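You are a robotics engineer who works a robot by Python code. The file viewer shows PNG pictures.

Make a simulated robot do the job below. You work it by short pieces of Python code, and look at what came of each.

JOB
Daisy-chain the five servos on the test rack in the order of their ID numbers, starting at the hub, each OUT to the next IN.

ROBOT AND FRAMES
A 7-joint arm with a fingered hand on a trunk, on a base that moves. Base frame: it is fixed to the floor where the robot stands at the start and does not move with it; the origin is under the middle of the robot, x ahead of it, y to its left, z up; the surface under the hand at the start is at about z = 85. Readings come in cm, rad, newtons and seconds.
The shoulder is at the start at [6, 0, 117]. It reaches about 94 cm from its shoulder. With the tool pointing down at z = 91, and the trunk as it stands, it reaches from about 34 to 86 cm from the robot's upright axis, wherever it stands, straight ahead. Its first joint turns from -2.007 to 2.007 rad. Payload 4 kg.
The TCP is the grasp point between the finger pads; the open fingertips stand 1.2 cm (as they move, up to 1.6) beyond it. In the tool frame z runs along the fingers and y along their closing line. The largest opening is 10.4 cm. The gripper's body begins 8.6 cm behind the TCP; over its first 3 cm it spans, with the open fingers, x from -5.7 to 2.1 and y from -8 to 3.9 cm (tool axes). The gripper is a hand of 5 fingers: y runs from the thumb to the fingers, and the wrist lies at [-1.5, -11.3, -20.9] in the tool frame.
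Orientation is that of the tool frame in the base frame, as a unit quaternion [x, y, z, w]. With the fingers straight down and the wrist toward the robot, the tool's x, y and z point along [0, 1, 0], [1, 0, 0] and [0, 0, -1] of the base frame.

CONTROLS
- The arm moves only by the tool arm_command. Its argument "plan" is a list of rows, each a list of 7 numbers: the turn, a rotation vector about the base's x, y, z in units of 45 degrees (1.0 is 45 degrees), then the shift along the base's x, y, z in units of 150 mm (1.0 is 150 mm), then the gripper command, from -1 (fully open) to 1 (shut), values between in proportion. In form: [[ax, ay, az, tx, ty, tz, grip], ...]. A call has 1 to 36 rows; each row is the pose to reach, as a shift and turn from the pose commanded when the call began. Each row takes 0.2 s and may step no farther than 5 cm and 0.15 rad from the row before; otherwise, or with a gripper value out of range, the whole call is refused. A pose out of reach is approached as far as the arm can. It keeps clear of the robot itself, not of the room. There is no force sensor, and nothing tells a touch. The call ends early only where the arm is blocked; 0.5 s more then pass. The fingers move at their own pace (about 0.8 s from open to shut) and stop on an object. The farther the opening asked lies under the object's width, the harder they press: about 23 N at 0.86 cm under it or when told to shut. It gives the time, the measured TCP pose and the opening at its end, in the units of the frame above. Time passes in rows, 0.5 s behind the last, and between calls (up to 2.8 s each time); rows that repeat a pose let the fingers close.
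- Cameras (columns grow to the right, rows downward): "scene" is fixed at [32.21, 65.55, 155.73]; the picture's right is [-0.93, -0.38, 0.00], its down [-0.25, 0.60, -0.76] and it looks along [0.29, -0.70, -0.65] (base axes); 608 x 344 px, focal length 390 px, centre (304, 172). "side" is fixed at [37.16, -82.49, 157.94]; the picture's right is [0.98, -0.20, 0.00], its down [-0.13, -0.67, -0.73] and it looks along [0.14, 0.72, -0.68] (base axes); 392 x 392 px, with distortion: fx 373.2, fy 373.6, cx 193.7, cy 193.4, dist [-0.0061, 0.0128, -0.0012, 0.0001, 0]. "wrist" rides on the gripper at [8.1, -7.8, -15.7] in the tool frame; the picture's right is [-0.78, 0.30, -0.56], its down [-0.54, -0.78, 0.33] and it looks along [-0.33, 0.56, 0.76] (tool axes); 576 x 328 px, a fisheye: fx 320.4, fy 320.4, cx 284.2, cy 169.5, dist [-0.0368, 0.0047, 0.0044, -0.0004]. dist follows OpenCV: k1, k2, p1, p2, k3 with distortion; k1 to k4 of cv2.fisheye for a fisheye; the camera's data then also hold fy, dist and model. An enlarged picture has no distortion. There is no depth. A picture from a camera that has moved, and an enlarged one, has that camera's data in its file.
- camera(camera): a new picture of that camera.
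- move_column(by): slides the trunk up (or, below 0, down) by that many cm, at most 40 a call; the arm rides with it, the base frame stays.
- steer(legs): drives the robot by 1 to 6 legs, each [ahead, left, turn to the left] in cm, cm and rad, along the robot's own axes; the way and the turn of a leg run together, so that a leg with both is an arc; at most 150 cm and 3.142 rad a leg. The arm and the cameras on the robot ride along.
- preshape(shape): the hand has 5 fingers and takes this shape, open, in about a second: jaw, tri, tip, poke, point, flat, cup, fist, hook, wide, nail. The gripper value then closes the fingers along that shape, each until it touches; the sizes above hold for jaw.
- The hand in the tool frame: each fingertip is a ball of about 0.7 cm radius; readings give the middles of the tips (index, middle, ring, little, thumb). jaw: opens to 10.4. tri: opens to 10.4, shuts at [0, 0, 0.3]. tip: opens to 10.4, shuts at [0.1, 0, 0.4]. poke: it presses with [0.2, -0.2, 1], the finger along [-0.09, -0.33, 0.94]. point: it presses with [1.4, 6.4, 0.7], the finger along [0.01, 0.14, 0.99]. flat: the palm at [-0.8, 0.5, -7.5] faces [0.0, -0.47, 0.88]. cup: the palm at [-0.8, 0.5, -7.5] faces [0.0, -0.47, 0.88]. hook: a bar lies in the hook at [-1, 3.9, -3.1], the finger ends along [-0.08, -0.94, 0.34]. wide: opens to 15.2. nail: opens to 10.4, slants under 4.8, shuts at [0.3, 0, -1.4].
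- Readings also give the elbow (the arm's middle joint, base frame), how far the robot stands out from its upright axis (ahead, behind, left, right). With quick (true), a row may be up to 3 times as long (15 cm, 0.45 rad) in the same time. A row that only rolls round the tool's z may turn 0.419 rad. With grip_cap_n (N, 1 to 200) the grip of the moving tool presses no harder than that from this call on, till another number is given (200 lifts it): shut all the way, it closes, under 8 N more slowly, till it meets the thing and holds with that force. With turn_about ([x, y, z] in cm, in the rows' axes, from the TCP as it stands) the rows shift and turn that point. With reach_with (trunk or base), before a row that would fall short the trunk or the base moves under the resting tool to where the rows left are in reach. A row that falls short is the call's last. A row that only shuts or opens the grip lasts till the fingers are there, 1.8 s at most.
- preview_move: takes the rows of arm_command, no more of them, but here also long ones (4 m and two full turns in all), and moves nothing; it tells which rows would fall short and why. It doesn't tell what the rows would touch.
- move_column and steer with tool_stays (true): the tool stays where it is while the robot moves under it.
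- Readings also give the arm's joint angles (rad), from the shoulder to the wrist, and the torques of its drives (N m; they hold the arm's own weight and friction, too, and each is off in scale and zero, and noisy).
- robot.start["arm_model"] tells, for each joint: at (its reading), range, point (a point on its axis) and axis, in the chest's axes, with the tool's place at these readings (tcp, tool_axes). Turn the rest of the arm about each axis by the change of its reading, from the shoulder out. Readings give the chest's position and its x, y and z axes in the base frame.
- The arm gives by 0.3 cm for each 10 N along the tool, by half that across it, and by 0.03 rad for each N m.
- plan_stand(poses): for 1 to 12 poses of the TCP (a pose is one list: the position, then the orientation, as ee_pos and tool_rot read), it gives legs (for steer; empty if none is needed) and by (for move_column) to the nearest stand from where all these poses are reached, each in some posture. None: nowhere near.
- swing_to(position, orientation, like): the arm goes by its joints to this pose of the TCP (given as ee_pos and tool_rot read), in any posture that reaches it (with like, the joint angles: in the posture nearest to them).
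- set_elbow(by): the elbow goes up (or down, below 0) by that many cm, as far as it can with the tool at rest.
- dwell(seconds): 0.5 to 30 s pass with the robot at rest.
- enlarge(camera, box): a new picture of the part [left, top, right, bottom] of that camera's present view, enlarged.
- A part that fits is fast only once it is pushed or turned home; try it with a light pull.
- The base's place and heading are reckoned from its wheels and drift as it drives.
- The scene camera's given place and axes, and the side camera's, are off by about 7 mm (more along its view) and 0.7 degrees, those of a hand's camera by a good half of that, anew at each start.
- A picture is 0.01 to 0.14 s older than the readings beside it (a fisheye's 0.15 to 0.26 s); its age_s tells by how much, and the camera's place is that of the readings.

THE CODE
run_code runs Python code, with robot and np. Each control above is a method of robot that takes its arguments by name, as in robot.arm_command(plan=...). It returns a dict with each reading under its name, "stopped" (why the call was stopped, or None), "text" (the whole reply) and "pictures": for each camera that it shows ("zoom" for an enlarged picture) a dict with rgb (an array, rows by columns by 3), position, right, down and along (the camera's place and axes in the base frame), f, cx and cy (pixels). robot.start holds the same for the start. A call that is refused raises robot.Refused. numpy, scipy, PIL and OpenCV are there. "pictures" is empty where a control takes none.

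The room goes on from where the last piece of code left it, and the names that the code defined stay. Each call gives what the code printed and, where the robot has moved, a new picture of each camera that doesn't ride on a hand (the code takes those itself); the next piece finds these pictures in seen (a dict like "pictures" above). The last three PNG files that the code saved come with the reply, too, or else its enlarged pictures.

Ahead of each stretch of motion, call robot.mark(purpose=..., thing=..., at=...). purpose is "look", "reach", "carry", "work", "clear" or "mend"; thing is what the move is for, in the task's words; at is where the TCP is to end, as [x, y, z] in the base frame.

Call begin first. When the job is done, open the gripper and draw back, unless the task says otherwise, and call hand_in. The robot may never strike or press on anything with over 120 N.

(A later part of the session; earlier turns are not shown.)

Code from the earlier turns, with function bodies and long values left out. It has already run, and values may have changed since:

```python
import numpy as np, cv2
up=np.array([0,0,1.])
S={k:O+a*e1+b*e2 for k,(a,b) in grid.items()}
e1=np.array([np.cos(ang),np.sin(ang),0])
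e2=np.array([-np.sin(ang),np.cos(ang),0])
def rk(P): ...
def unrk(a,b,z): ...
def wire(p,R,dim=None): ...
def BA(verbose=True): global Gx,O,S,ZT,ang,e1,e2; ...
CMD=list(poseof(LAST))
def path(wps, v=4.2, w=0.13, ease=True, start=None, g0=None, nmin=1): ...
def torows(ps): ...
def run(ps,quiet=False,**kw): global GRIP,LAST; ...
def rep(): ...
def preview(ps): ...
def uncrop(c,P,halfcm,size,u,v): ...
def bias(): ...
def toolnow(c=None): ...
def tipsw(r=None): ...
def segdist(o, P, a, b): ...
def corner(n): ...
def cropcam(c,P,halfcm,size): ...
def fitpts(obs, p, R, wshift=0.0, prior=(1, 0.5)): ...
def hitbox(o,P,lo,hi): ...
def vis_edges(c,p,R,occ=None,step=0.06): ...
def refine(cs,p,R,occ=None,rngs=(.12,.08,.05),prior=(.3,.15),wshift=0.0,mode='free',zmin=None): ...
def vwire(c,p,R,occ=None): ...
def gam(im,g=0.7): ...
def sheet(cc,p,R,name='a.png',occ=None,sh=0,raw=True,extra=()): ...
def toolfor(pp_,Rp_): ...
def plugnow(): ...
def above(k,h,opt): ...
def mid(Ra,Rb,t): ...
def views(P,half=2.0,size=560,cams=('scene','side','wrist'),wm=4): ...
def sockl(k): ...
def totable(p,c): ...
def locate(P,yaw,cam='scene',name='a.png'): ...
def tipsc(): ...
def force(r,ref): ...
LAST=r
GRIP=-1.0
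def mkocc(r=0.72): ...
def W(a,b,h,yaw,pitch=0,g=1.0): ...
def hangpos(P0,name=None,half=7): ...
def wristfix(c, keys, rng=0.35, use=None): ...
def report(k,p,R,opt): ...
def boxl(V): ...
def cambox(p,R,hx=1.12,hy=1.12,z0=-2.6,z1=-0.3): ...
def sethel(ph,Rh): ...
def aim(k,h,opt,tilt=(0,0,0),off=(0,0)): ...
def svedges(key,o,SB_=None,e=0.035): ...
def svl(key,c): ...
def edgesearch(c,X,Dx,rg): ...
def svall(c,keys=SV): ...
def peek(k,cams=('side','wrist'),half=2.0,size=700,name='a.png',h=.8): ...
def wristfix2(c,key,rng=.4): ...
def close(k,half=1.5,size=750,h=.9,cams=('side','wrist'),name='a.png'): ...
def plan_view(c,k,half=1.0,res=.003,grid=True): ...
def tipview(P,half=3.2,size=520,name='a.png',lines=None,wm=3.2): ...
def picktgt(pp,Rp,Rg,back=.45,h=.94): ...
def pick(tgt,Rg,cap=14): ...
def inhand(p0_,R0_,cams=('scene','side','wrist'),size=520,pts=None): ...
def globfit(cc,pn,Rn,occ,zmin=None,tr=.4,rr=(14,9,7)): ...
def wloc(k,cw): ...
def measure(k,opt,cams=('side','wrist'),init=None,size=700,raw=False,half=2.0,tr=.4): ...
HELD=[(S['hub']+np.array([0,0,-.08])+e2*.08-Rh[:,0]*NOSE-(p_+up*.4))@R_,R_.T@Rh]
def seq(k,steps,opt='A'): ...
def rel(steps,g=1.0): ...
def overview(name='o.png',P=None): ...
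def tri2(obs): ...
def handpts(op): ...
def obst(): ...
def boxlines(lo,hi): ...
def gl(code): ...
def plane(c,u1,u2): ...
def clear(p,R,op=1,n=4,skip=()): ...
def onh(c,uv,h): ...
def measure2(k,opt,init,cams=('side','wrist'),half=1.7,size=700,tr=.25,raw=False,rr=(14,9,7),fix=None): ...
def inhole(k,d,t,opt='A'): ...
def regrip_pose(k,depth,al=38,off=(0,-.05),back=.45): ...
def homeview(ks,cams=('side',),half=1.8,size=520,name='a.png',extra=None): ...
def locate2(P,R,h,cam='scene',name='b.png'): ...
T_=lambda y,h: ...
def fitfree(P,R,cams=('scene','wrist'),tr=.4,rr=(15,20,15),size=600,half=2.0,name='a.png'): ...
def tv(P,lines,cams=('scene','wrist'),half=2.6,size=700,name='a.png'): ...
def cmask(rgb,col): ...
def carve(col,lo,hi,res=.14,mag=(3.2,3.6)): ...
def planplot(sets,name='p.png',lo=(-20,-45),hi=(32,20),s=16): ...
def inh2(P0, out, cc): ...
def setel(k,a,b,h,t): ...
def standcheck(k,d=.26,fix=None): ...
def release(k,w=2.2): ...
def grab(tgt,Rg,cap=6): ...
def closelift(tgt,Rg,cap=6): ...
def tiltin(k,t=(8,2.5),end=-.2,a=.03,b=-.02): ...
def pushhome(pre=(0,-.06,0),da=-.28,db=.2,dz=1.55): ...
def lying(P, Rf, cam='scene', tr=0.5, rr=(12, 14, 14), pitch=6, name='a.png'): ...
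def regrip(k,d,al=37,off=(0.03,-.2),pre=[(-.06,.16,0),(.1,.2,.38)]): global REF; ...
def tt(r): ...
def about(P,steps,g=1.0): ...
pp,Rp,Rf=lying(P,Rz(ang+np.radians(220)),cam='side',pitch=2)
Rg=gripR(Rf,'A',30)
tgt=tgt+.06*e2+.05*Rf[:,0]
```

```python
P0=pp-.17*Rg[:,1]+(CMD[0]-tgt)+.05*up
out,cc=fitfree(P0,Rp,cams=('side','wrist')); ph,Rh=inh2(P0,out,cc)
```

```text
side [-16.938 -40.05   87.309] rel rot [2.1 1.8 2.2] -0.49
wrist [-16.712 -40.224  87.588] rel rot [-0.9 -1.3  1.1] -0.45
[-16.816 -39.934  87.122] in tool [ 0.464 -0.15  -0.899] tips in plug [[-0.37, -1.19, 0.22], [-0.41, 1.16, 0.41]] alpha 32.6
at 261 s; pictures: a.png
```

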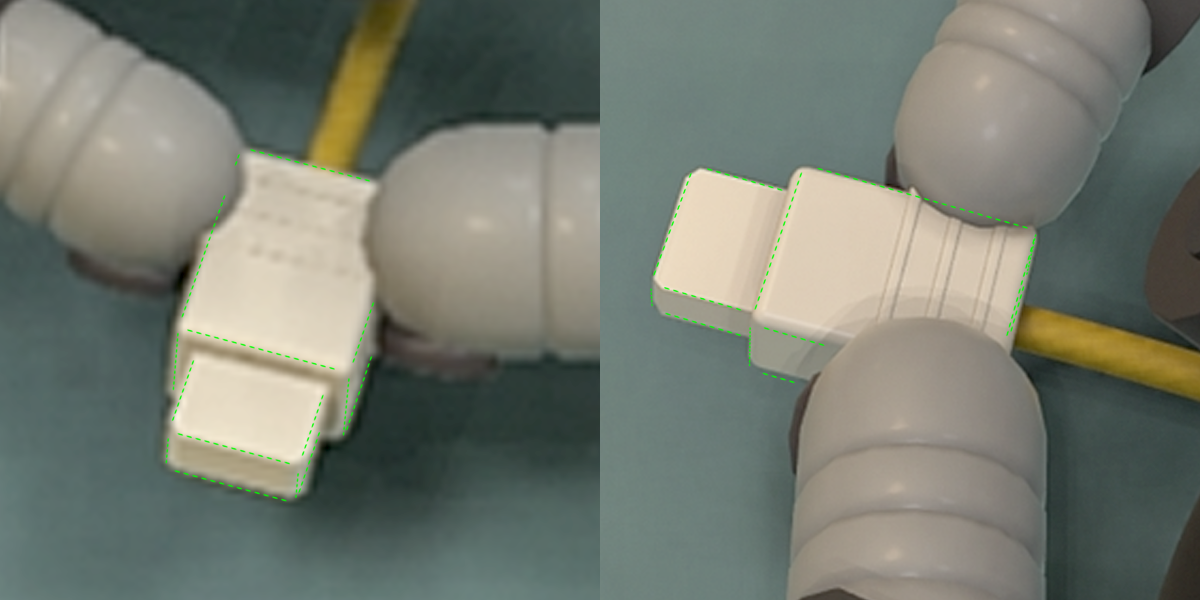

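```python
sethel(ph,Rh)
k='4in'
pA,RA=aim(k,.75,'A',tilt=(4,2,0),off=(0,-.15))
wps=[W(-15.5,-37,8,210,5),W(-10,-27,18,182,25),W(-2,-16.5,21.5,138,55),W(5.5,-12,15,102,82),(pA+up*2.8,RA,1.0),(pA,RA,1.0)]
ps=path(wps,v=3.3,w=.11); print(len(ps)); preview(ps)
T3=S['3out']+up*1.65
for i,(p,R,g_) in enumerate(ps):
    pl=p+R@HELD[0]; print(i,rk(pl).round(1),'dist',round(np.linalg.norm(pl-T3),1),clear(p,R,0,3))
for al in (30,36):
    pt,Rt=regrip_pose(k,.25,al=al,off=(.03,-.15),back=.4); print(al,clear(pt-up*.8,Rt,0,6),clear(pt,Rt,1,4))
```

```text
28
every row is in reach
fingertips at the last pose, as now bent (base frame): [[78.0, 11.9, 91.4], [75.9, 13.8, 94.6], [75.8, 13.4, 96.5], [75.9, 13.2, 97.7], [75.8, 11.3, 91.5]]
0 [-16.5 -39.2  88.9] dist 22.7 [(3.3, 'ring', 'little'), (3.37, 'table', 'nails'), (8.94, 'bg', 'little')]
1 [-15.9 -37.8  91.7] dist 21.3 [(6.07, 'ring', 'little'), (6.18, 'table', 'nails'), (9.69, 'bg', 'ring')]
2 [-15.1 -36.2  94.1] dist 20.0 [(8.09, 'ring', 'thumb'), (8.62, 'table', 'nails'), (10.57, 'bg', 'ring')]
3 [-14.2 -34.4  96.4] dist 18.9 [(10.01, 'ring', 'thumb'), (10.86, 'table', 'nails'), (11.85, 'bg', 'middle')]
4 [-13.2 -32.5  98.5] dist 17.9 [(12.06, 'ring', 'thumb'), (12.97, 'table', 'nails'), (12.99, 'p3out', 'little')]
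5 [-12.1 -30.6 100.4] dist 17.2 [(13.66, 'p3out', 'little'), (14.13, 'ring', 'thumb'), (14.42, 'ID3', 'little')]
6 [-11.1 -28.8 101.9] dist 16.8 [(14.5, 'p3out', 'ring'), (15.04, 'p3in', 'ring'), (15.36, 'ID3', 'ring')]
7 [-10.1 -27.1 102.9] dist 16.5 [(15.12, 'p3out', 'ring'), (15.44, 'p3in', 'ring'), (15.91, 'ID3', 'nails')]
8 [ -9.2 -25.7 103.6] dist 16.3 [(15.26, 'p3out', 'nails'), (15.58, 'p3in', 'middle'), (16.0, 'ID3', 'nails')]
9 [ -8.3 -24.2 104.3] dist 16.2 [(15.3, 'p3out', 'nails'), (15.4, 'p3in', 'nails'), (16.2, 'ID3', 'nails')]
10 [ -7.3 -22.9 104.9] dist 16.3 [(15.39, 'p3in', 'nails'), (15.43, 'p3out', 'nails'), (16.43, 'ID3', 'nails')]
11 [ -6.4 -21.6 105.4] dist 16.5 [(15.5, 'p3in', 'nails'), (15.69, 'p3out', 'nails'), (16.67, 'ID3', 'nails')]
12 [ -5.5 -20.3 105.8] dist 16.8 [(15.65, 'p3in', 'nails'), (16.03, 'p3out', 'nails'), (16.91, 'ID3', 'nails')]
13 [ -4.5 -19.2 106.1] dist 17.1 [(15.86, 'p3in', 'nails'), (16.39, 'p3out', 'nails'), (17.19, 'ID3', 'nails')]
14 [ -3.6 -18.1 106.4] dist 17.4 [(16.1, 'p3in', 'nails'), (16.65, 'p3out', 'nails'), (17.32, 'cap', 'nails')]
15 [ -2.7 -17.2 106.5] dist 17.6 [(16.29, 'p3in', 'nails'), (16.87, 'p3out', 'nails'), (17.17, 'cap', 'nails')]
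16 [ -1.7 -16.3 106.5] dist 17.8 [(16.33, 'p3in', 'nails'), (17.0, 'cap', 'nails'), (17.04, 'p3out', 'nails')]
17 [ -0.8 -15.5 106.2] dist 17.9 [(16.22, 'p3in', 'nails'), (16.66, 'cap', 'nails'), (17.07, 'p3out', 'nails')]
18 [  0.1 -14.8 105.7] dist 17.7 [(15.92, 'p3in', 'nails'), (16.09, 'cap', 'nails'), (16.61, 'ID5', 'nails')]
19 [  1.1 -14.2 104.9] dist 17.4 [(15.37, 'cap', 'nails'), (15.44, 'p3in', 'nails'), (15.86, 'ID5', 'nails')]
20 [  2.  -13.7 103.9] dist 17.0 [(14.54, 'cap', 'nails'), (14.8, 'p3in', 'nails'), (14.98, 'ID5', 'nails')]
21 [  3.1 -13.1 102.8] dist 16.6 [(13.46, 'cap', 'nails'), (13.93, 'ID5', 'nails'), (14.03, 'ID4', 'nails')]
22 [  4.2 -12.6 101.5] dist 16.2 [(12.25, 'cap', 'thumb'), (12.57, 'ID4', 'index'), (12.74, 'ID5', 'thumb')]
23 [  5.4 -12.  100. ] dist 16.1 [(10.86, 'cap', 'thumb'), (11.05, 'ID4', 'index'), (11.3, 'ID5', 'thumb')]
24 [  7.3 -11.3  97.7] dist 16.1 [(8.71, 'ID4', 'index'), (9.19, 'ID4h', 'index'), (9.24, 'cap', 'thumb')]
25 [  8.8 -10.8  94.9] dist 16.2 [(5.85, 'ID4', 'index'), (6.51, 'ID4h', 'nails'), (6.91, 'ID4f', 'index')]
26 [  9.1 -10.8  92.3] dist 15.8 [(3.29, 'ID4', 'index'), (4.08, 'ID4h', 'nails'), (4.36, 'ID4f', 'index')]
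27 [  9.1 -10.8  90.9] dist 15.7 [(1.85, 'ID4', 'index'), (2.73, 'ID4h', 'nails'), (2.92, 'ID4f', 'index')]
30 [(-0.07, 'ID4', 'index'), (0.99, 'ID4f', 'index'), (1.0, 'ID4h', 'thumb'), (1.32, 'phub', 'palm1'), (2.62, 'HUB', 'palm1'), (2.99, 'plate', 'index')] [(0.91, 'ID4', 'thumb'), (1.45, 'ID4h', 'nails'), (1.97, 'ID4f', 'thumb'), (2.03, 'phub', 'palm1')]
36 [(-0.06, 'ID4', 'index'), (0.99, 'ID4h', 'nails'), (1.0, 'ID4f', 'index'), (2.04, 'phub', 'palm1'), (3.0, 'plate', 'index'), (3.31, 'HUB', 'palm1')] [(0.92, 'ID4', 'thumb'), (1.42, 'ID4h', 'nails'), (1.98, 'ID4f', 'thumb'), (2.75, 'phub', 'palm1')]
at 261 s; pictures: scene, side
```

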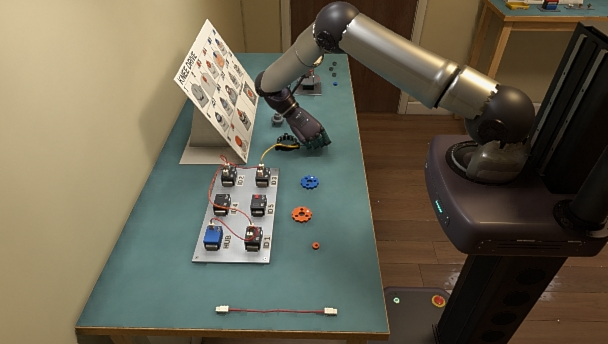

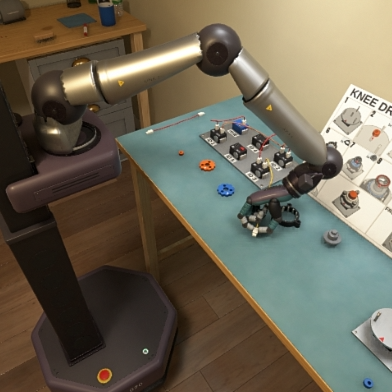

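```python
wps=[W(-15.3,-36.8,8.5,210,5),W(-10,-27,19.5,182,25),W(-2,-16.5,23,138,55),W(5.5,-12,16,102,82),(pA+up*3-.4*e1-.3*e2,RA,1.0),(pA,RA,1.0)]
ps=path(wps[:-1],v=3.3,w=.11,ease=False)
ps=path(wps,v=3.3,w=.11)
# soften the last steps
ps=ps[:-1]+[((ps[-2][0]*.3+pA*.7),RA,1.0),(pA,RA,1.0)]
robot.mark(purpose='carry',thing='yellow plug to ID4 IN',at=[float(x) for x in pA])
run(ps)
```

```text
t 267.9 tcp [  9.054 -11.527  90.82 ] err [-0.12  0.23  0.08] rot [ 0.06 -0.07 -0.07] w 0.69 tips [0.31, 1.04, -1.3] [0.3, -1.31, -1.45] 
 q [-0.874, 1.333, -0.937, 1.62, 2.452, -0.248, -2.161] tau [0.35, -22.5, -9.47, -1.09, -0.44, -0.3, 0.1] elbow [-25.  20. 125.]
["joints allow a turn about the tool's z of: [2.269, -0.698]"]
at 268 s; pictures: scene, side
```

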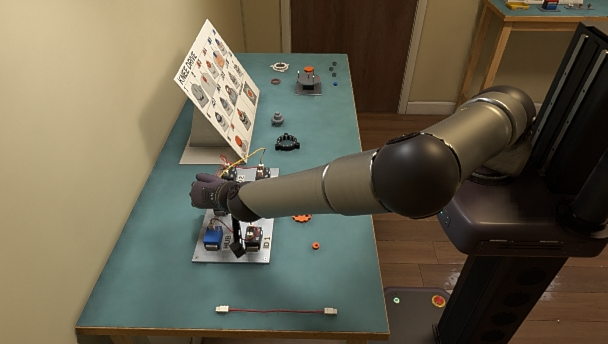

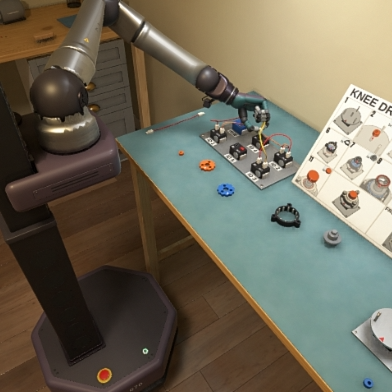

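```python
overview(P=unrk(5,-14,ZT+5))
ph,Rh,cc=measure('4in','A',cams=('scene','side','wrist'),raw=True,size=600)
```

```text
wrist shift [-0.159 -0.041 -0.09 ] far [ 0.09  0.11 -0.08] score 0.8
wrist shift [-0.019 -0.027  0.023] score 0.17
nose tip a,b,h [-0.142 -0.014  0.732] rot about a,b,z [ 5.4  5.5 -0.4]
{'n': [16, 143, 89], 'med': 0.006, 'shift': array([0., 0., 0.])} -0.978
nose tip a,b,h [-0.151 -0.015  0.749] rot about a,b,z [ 5.7  5.8 -0.6]
at 268 s; pictures: o.png, a.png
```

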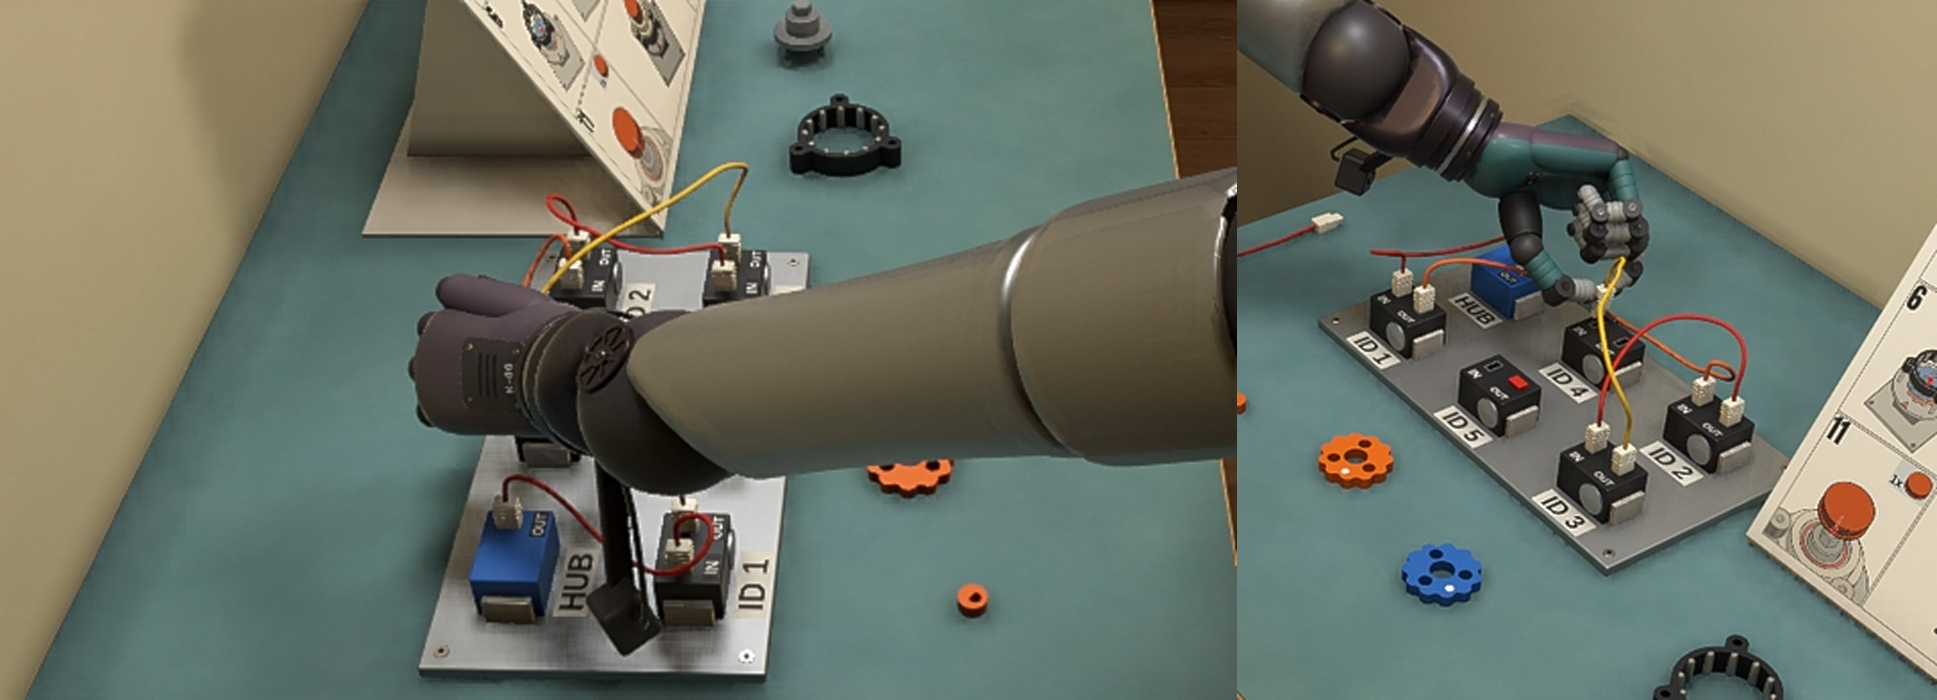

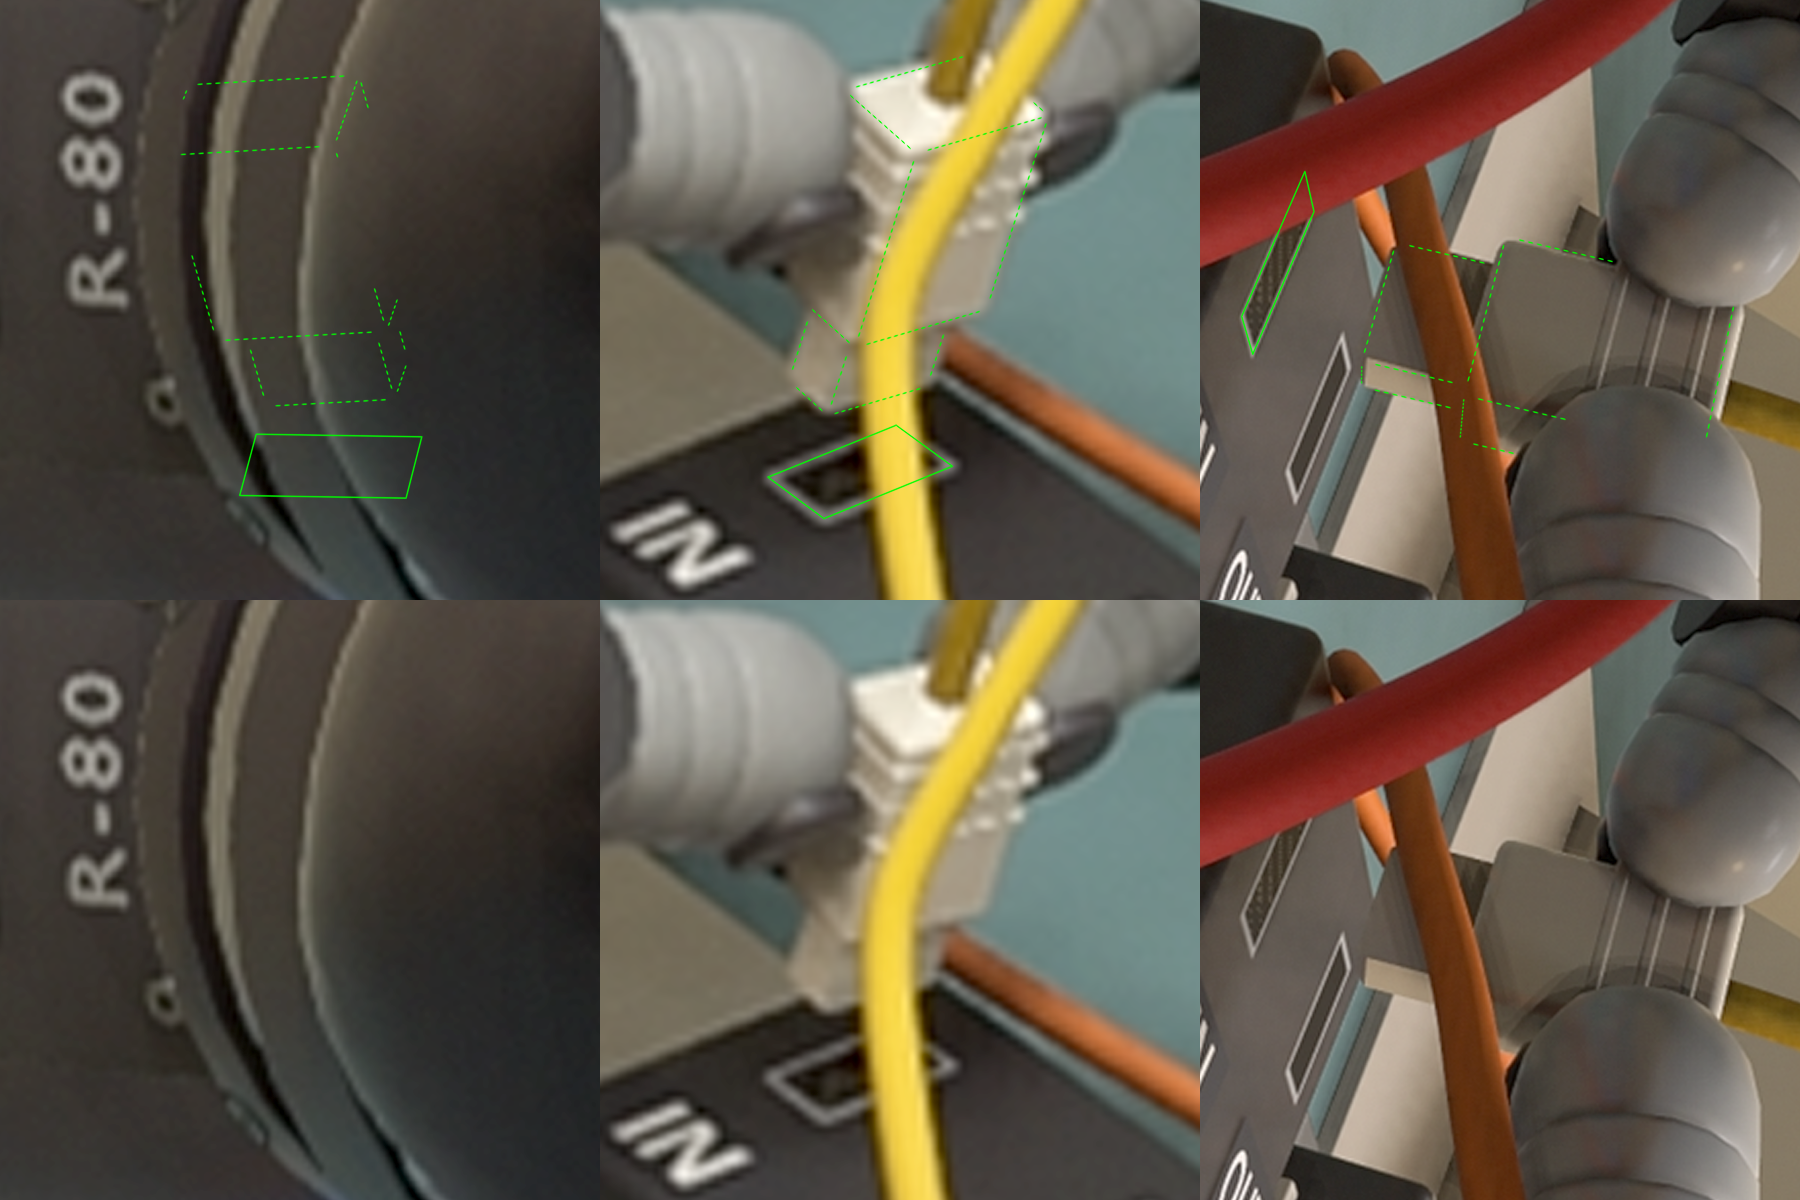

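```python
ph,Rh,cc=measure('4in','A',init=(ph,Rh),raw=True,half=1.7,tr=.2)
sethel(ph,Rh); REF=LAST
print('tips in plug frame',((tipsc()[[0,4]]-ph)@Rh).round(2).tolist())
```

```text
wrist shift [-0.158 -0.04  -0.092] far [ 0.07  0.11 -0.1 ] score 0.8
wrist shift [-0.015 -0.025  0.026] score 0.12
nose tip a,b,h [-0.149 -0.028  0.732] rot about a,b,z [ 4.9  5.7 -0.6]
{'n': [140, 84], 'med': 0.006, 'shift': array([0., 0., 0.])} -0.771
nose tip a,b,h [-0.153 -0.02   0.748] rot about a,b,z [ 5.4  6.1 -0.7]
tips in plug frame [[-0.47, -1.2, 0.16], [-0.34, 1.14, 0.31]]
at 268 s; pictures: a.png
```

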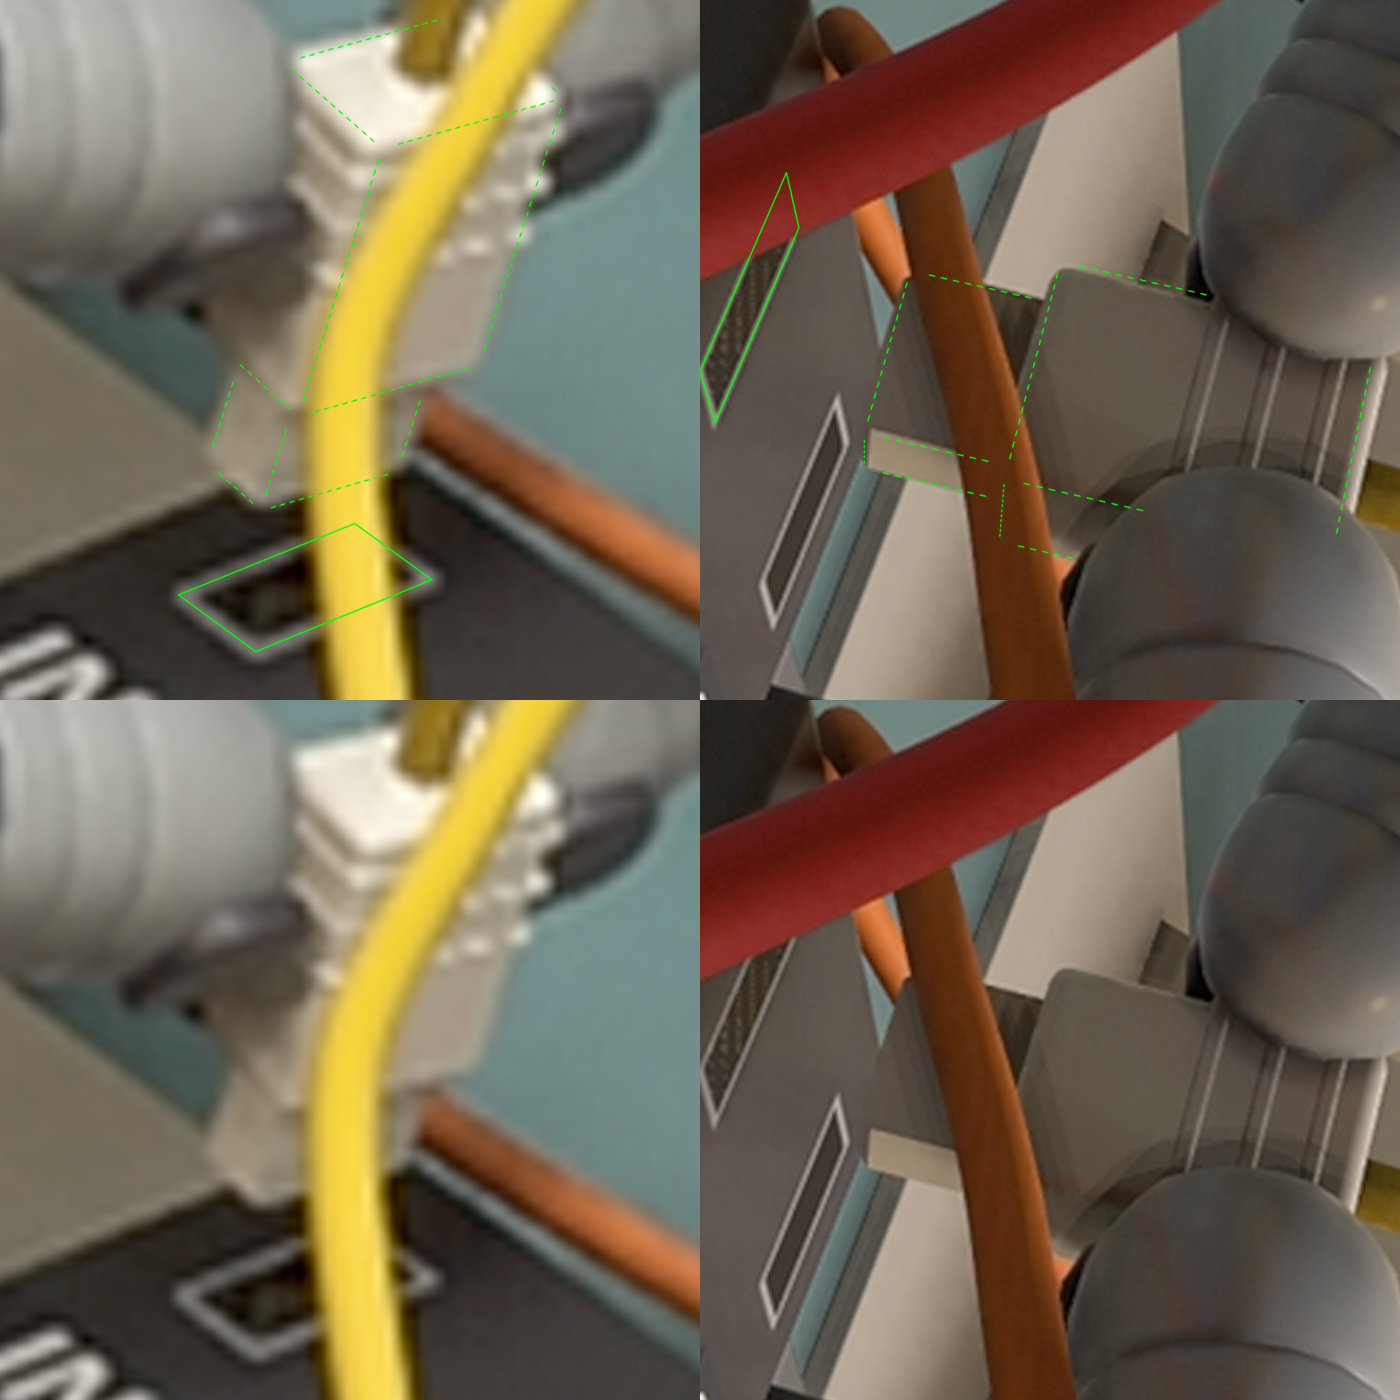

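```python
k='4in'
ps=seq(k,[(-.03,-.02,.55,(5.2,4,-.3)),(.04,-.02,.3,(5,2.2,0)),(.05,-.02,.14,(5,2,0))])
robot.mark(purpose='work',thing='yellow plug into ID4 IN',at=[float(x) for x in ps[-1][0]])
run(ps); print(force(LAST,REF))
```

```text
t 268.9 tcp [  9.221 -11.732  90.2  ] err [-0.07   0.014  0.04 ] rot [-0.15  0.15  0.06] w 0.7 tips [0.31, 1.04, -1.3] [0.3, -1.31, -1.45] 
 q [-0.929, 1.421, -1.004, 1.641, 2.409, -0.194, -1.995] tau [-0.46, -21.68, -10.11, -0.8, -0.31, -0.47, 0.11] elbow [-26.  22. 122.]
["joints allow a turn about the tool's z of: [2.269, -0.698]"]
[ 1.3 -0.5 -0.9]
at 269 s; pictures: scene, side
```

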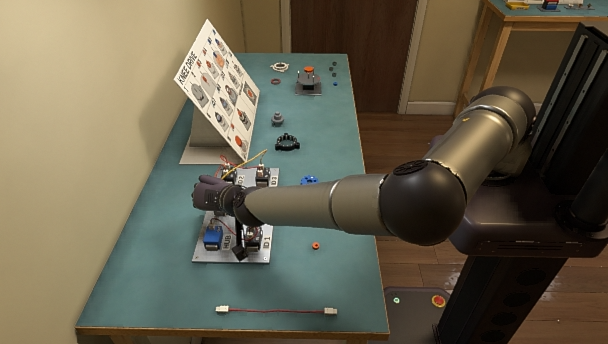

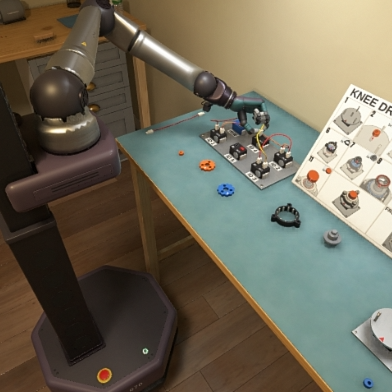

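```python
ph,Rh,cc=measure('4in','A',raw=True,half=1.6,tr=.25)
```

```text
wrist shift [-0.052 -0.005 -0.079] far [ 0.08  0.09 -0.02] score 0.74
wrist shift [0.011 0.004 0.025] score 0.01
nose tip a,b,h [-0.025 -0.031  0.132] rot about a,b,z [ 8.7  2.6 -6.3]
{'n': [150, 67], 'med': 0.005, 'shift': array([0., 0., 0.])} -0.761
nose tip a,b,h [-0.006 -0.042  0.137] rot about a,b,z [ 8.6  2.  -7.5]
at 269 s; pictures: a.png
```

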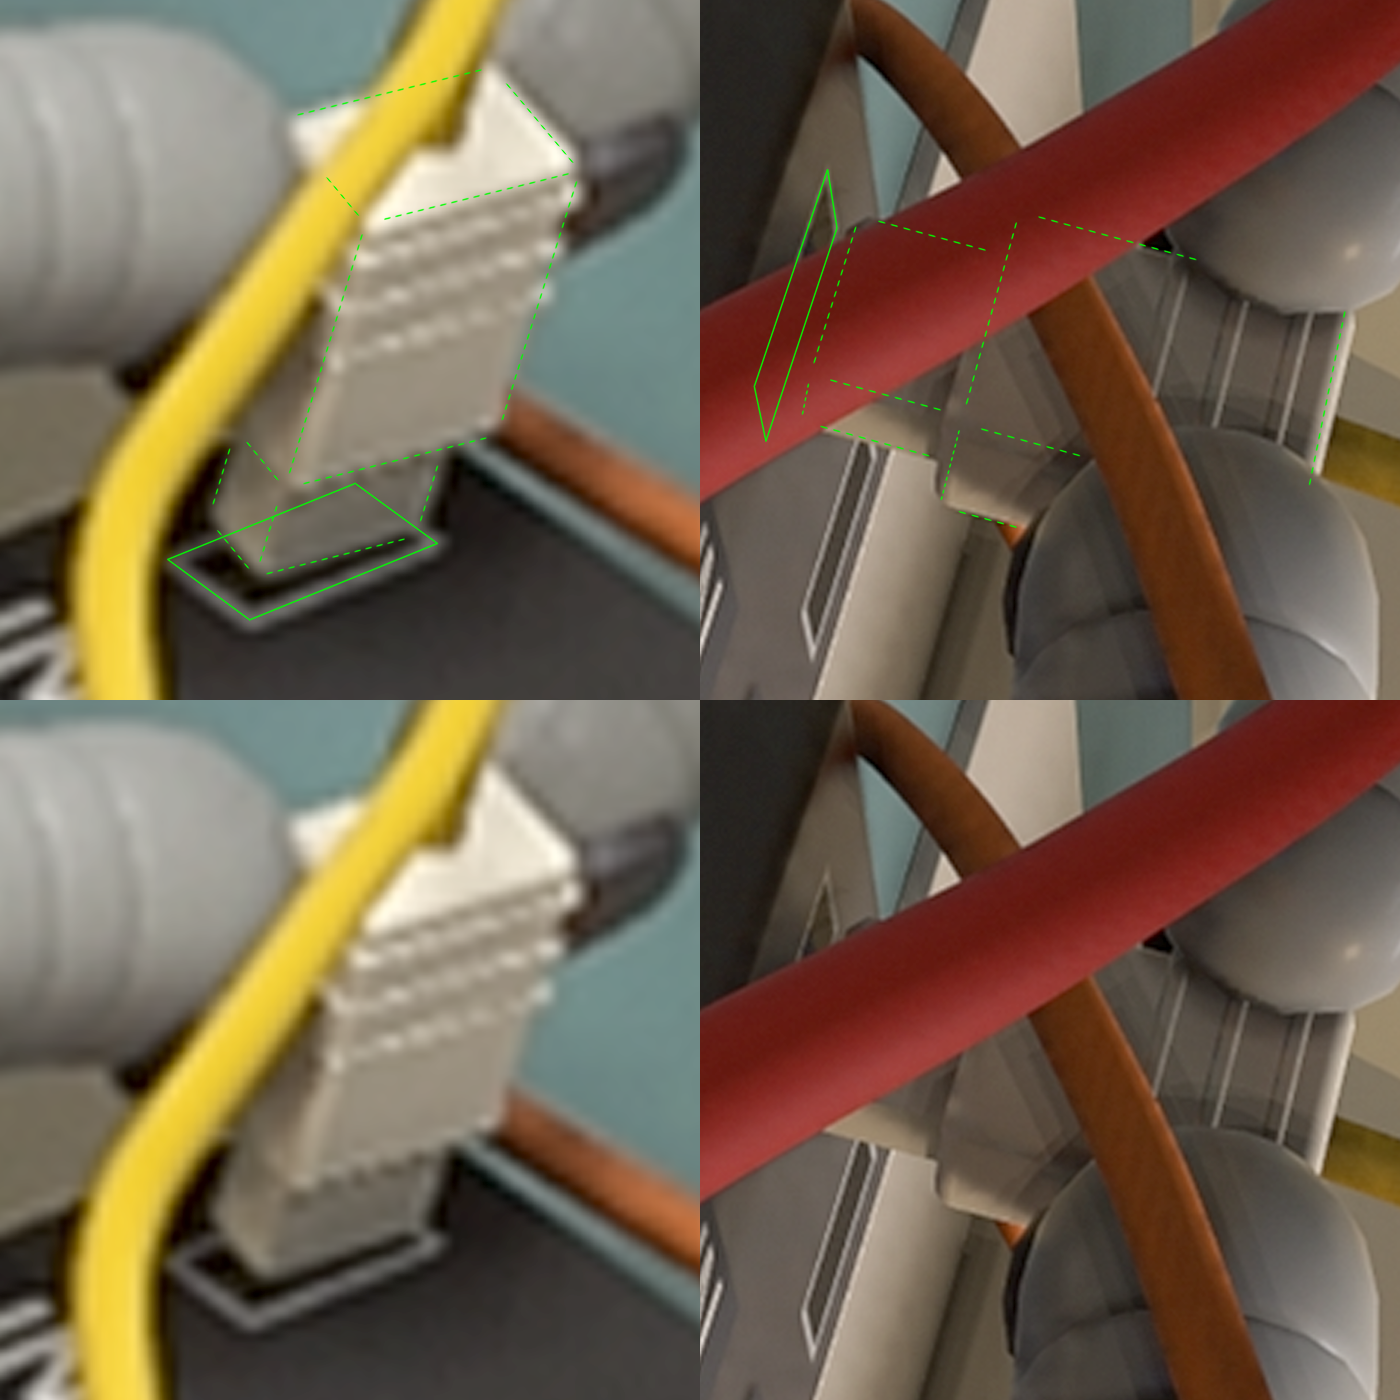

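```python
sethel(ph,Rh)
print('tips in plug frame',((tipsc()[[0,4]]-ph)@Rh).round(2).tolist())
ps=seq(k,[(.02,-.03,.15,(7.5,2,-4.5)),(.04,-.02,.12,(6.5,2,-1.5)),(.05,-.02,.1,(6.3,2,-1))])
print(clear(*ps[-1][:2],0,6)); print(np.array([rk(x) for x in cambox(*ps[-1][:2])]).round(1))
run(ps); print(force(LAST,REF))
```

```text
tips in plug frame [[-0.45, -1.23, 0.47], [-0.33, 1.12, 0.31]]
[(1.29, 'ID4', 'index'), (2.03, 'ID4h', 'thumb'), (2.37, 'ID4f', 'index'), (2.87, 'phub', 'palm1'), (4.06, 'ID5', 'thumb'), (4.17, 'p1in', 'cam')]
[[-1.3  7.7 90.7]
 [ 0.2  5.9 90.5]
 [-2.9  6.2 91.2]
 [-1.4  4.5 91. ]
 [-0.7  7.8 92.9]
 [ 0.8  6.1 92.7]
 [-2.4  6.3 93.4]
 [-0.9  4.6 93.1]]
t 270.2 tcp [  9.383 -11.592  90.18 ] err [-0.086  0.036  0.009] rot [-0.05  0.18  0.02] w 0.7 tips [0.31, 1.04, -1.3] [0.3, -1.31, -1.45] 
 q [-1.016, 1.562, -1.136, 1.702, 2.398, -0.012, -1.911] tau [-0.84, -20.44, -10.1, 0.57, 0.09, -0.43, 0.09] elbow [-29.  24. 117.]
["joints allow a turn about the tool's z of: [5.585, -0.524]"]
[ 4.8 -0.8 -1.6]
at 270 s; pictures: scene, side
```

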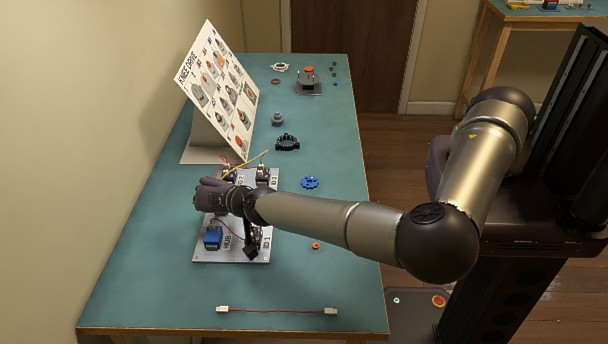

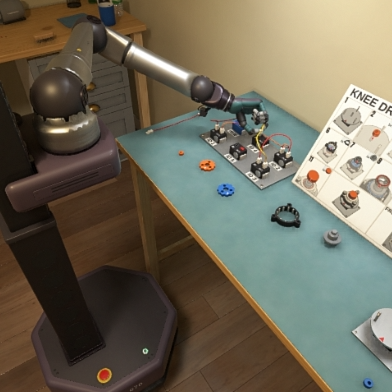

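```python
ph,Rh,cc=measure('4in','A',raw=True,half=1.6,tr=.25)
print('tips in plug frame',((tipsc()[[0,4]]-ph)@Rh).round(2).tolist())
```

```text
wrist shift [-0.142 -0.059 -0.112] far [-0.    0.02 -0.07] score 0.8
wrist shift [0.005 0.005 0.006] score 0.26
nose tip a,b,h [ 0.151 -0.008  0.058] rot about a,b,z [5.9 1.1 0.4]
{'n': [132, 97], 'med': 0.006, 'shift': array([0., 0., 0.])} -0.834
nose tip a,b,h [ 0.156 -0.004  0.061] rot about a,b,z [6.1 1.3 0.5]
tips in plug frame [[-0.47, -1.15, 0.42], [-0.38, 1.2, 0.32]]
at 270 s; pictures: a.png
```

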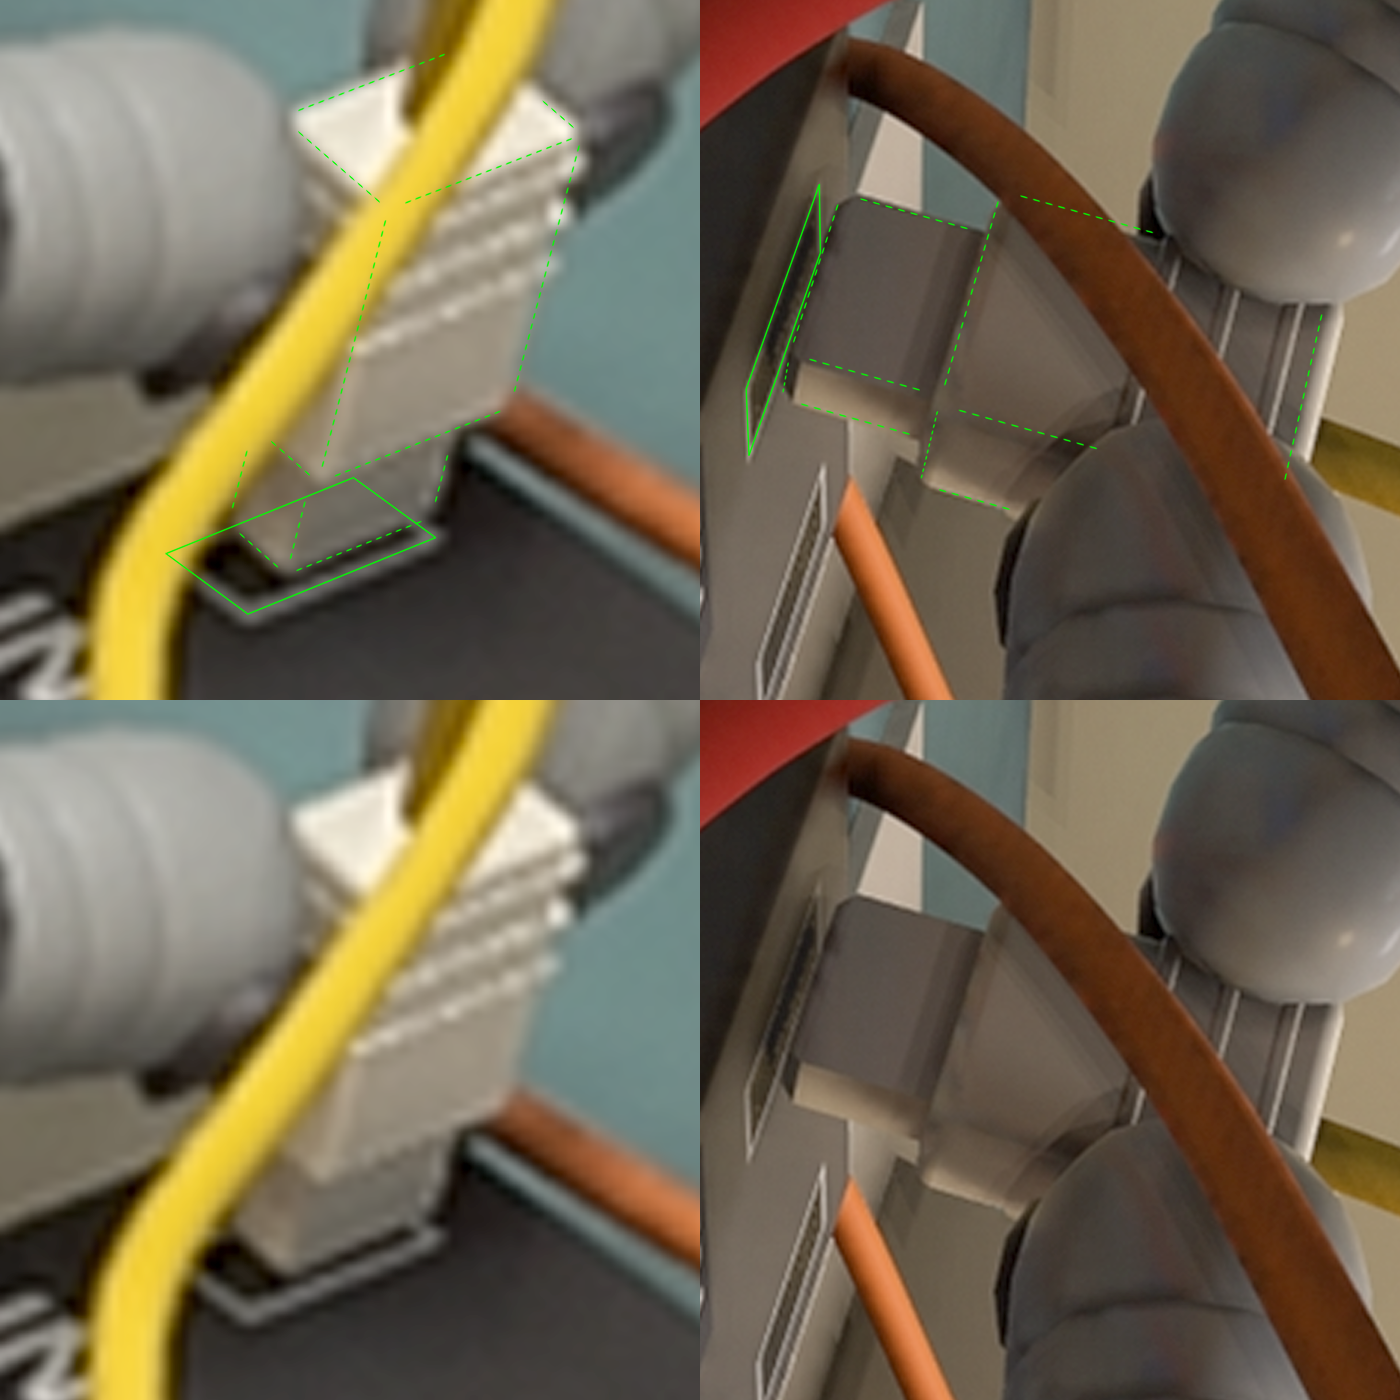

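```python
sethel(ph,Rh); REF=LAST
run(rel([(-.13,0,.02),(-.14,-.01,-.1),(-.13,-.01,-.24),(-.13,0,-.36)]),grip_cap_n=7); print(force(LAST,REF))
```

```text
t 271.5 tcp [  9.341 -11.672  89.94 ] err [ 0.002 -0.044  0.129] rot [-0.05  0.18  0.02] w 0.71 tips [0.37, 0.99, -1.33] [0.29, -1.32, -1.65] 
 q [-1.021, 1.573, -1.136, 1.703, 2.402, -0.009, -1.901] tau [0.3, -20.49, -7.99, 0.09, -0.09, -0.31, 0.09] elbow [-29.  24. 117.]
["joints allow a turn about the tool's z of: [5.585, -0.524]"]
[-1.8  1.2  4. ]
at 271 s; pictures: scene, side
```

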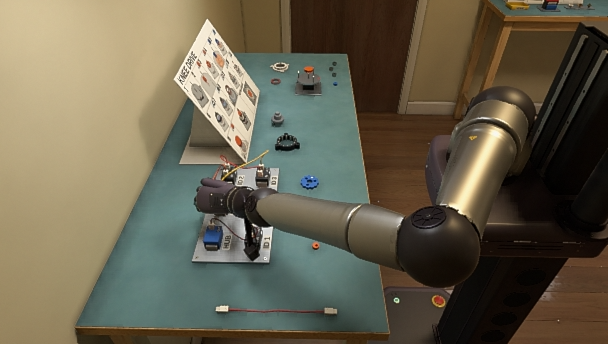

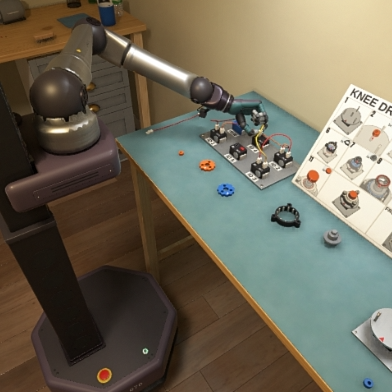

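```python
ph,Rh,cc=measure2('4in','A',inhole('4in',.15,(6,2)),raw=True,half=1.4)
print('tips in plug frame',((tipsc()[[0,4]]-ph)@Rh).round(2).tolist())
```

```text
wrist shift [-0.129 -0.04  -0.221] far [ 0.02  0.07 -0.2 ] score 0.76
nose tip a,b,h [ 0.025  0.001 -0.127] rot about a,b,z [ 6.1 -0.5  0.6]
nose tip a,b,h [ 0.027  0.006 -0.115] rot about a,b,z [ 6.4 -0.3  0.7]
tips in plug frame [[-0.22, -1.15, 0.45], [-0.33, 1.18, 0.48]]
at 271 s; pictures: a.png
```

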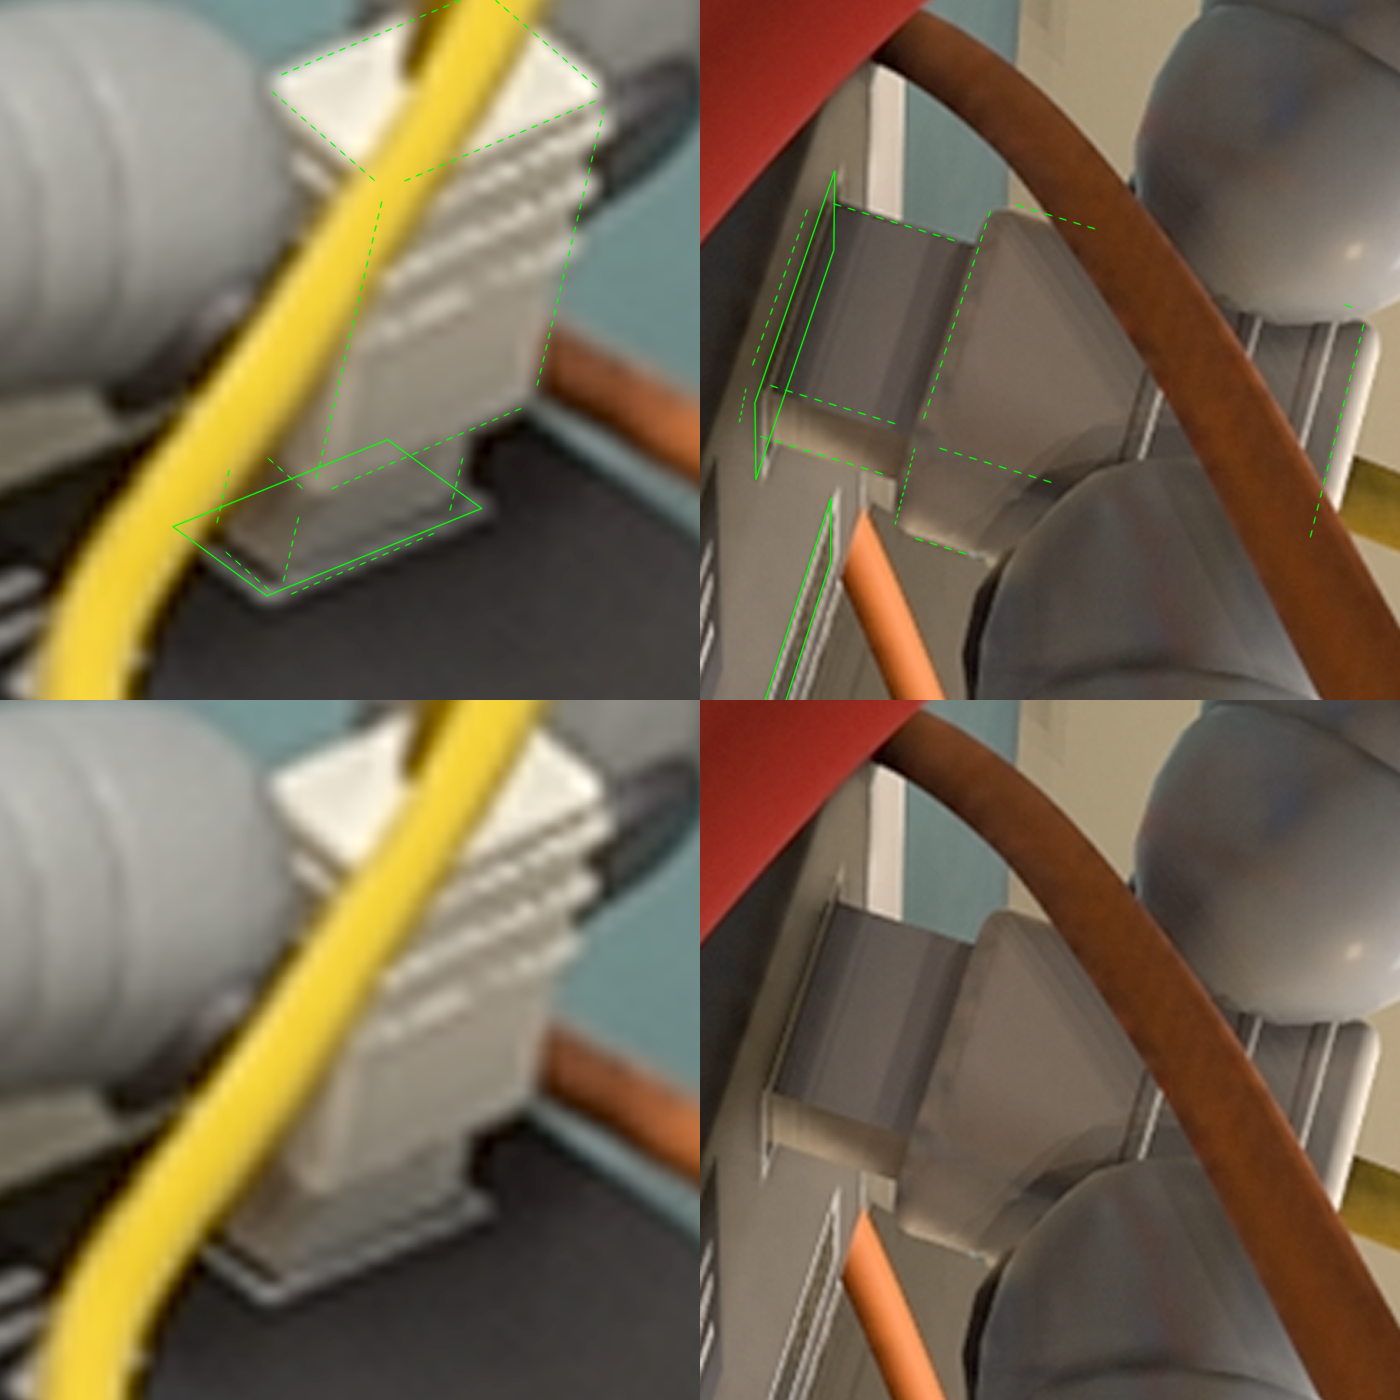

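```python
run(rel([(0,.05,-.1),(-.02,.1,-.24),(-.05,.13,-.38),(-.07,.13,-.48)]),grip_cap_n=14); print(force(LAST,REF))
```

```text
t 272.5 tcp [  9.364 -11.477  89.79 ] err [0.095 0.021 0.459] rot [-0.12 -0.02  0.21] w 0.58 tips [0.69, 0.9, -1.32] [0.11, -1.16, -1.52] 
 q [-1.021, 1.576, -1.134, 1.696, 2.402, -0.014, -1.895] tau [-0.02, -17.53, -4.54, 0.94, 0.08, 0.02, 0.15] elbow [-29.  24. 117.]
["joints allow a turn about the tool's z of: [5.585, -0.524]"]
[ 1.4  1.2 10. ]
at 273 s; pictures: scene, side
```

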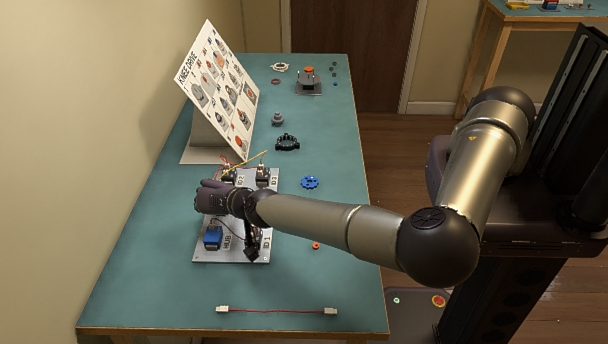

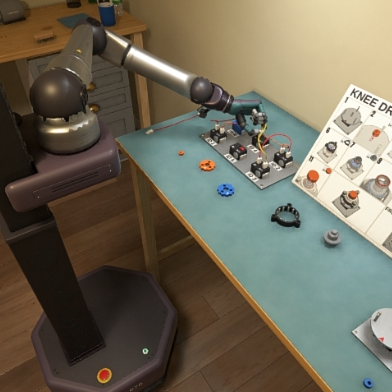

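```python
ph,Rh,cc=measure2('4in','A',inhole('4in',.22,(4,2)),raw=True,half=1.4)
print('tips in plug frame',((tipsc()[[0,4]]-ph)@Rh).round(2).tolist())
```

```text
wrist shift [-0.051 -0.019 -0.063] far [-0.04 -0.05 -0.02] score 0.69
nose tip a,b,h [-0.074 -0.069 -0.211] rot about a,b,z [3.6 7.1 6.3]
nose tip a,b,h [-0.088 -0.045 -0.188] rot about a,b,z [4.4 7.9 6.2]
tips in plug frame [[0.32, -1.0, 0.58], [0.13, 1.14, 0.47]]
at 273 s; pictures: a.png
```

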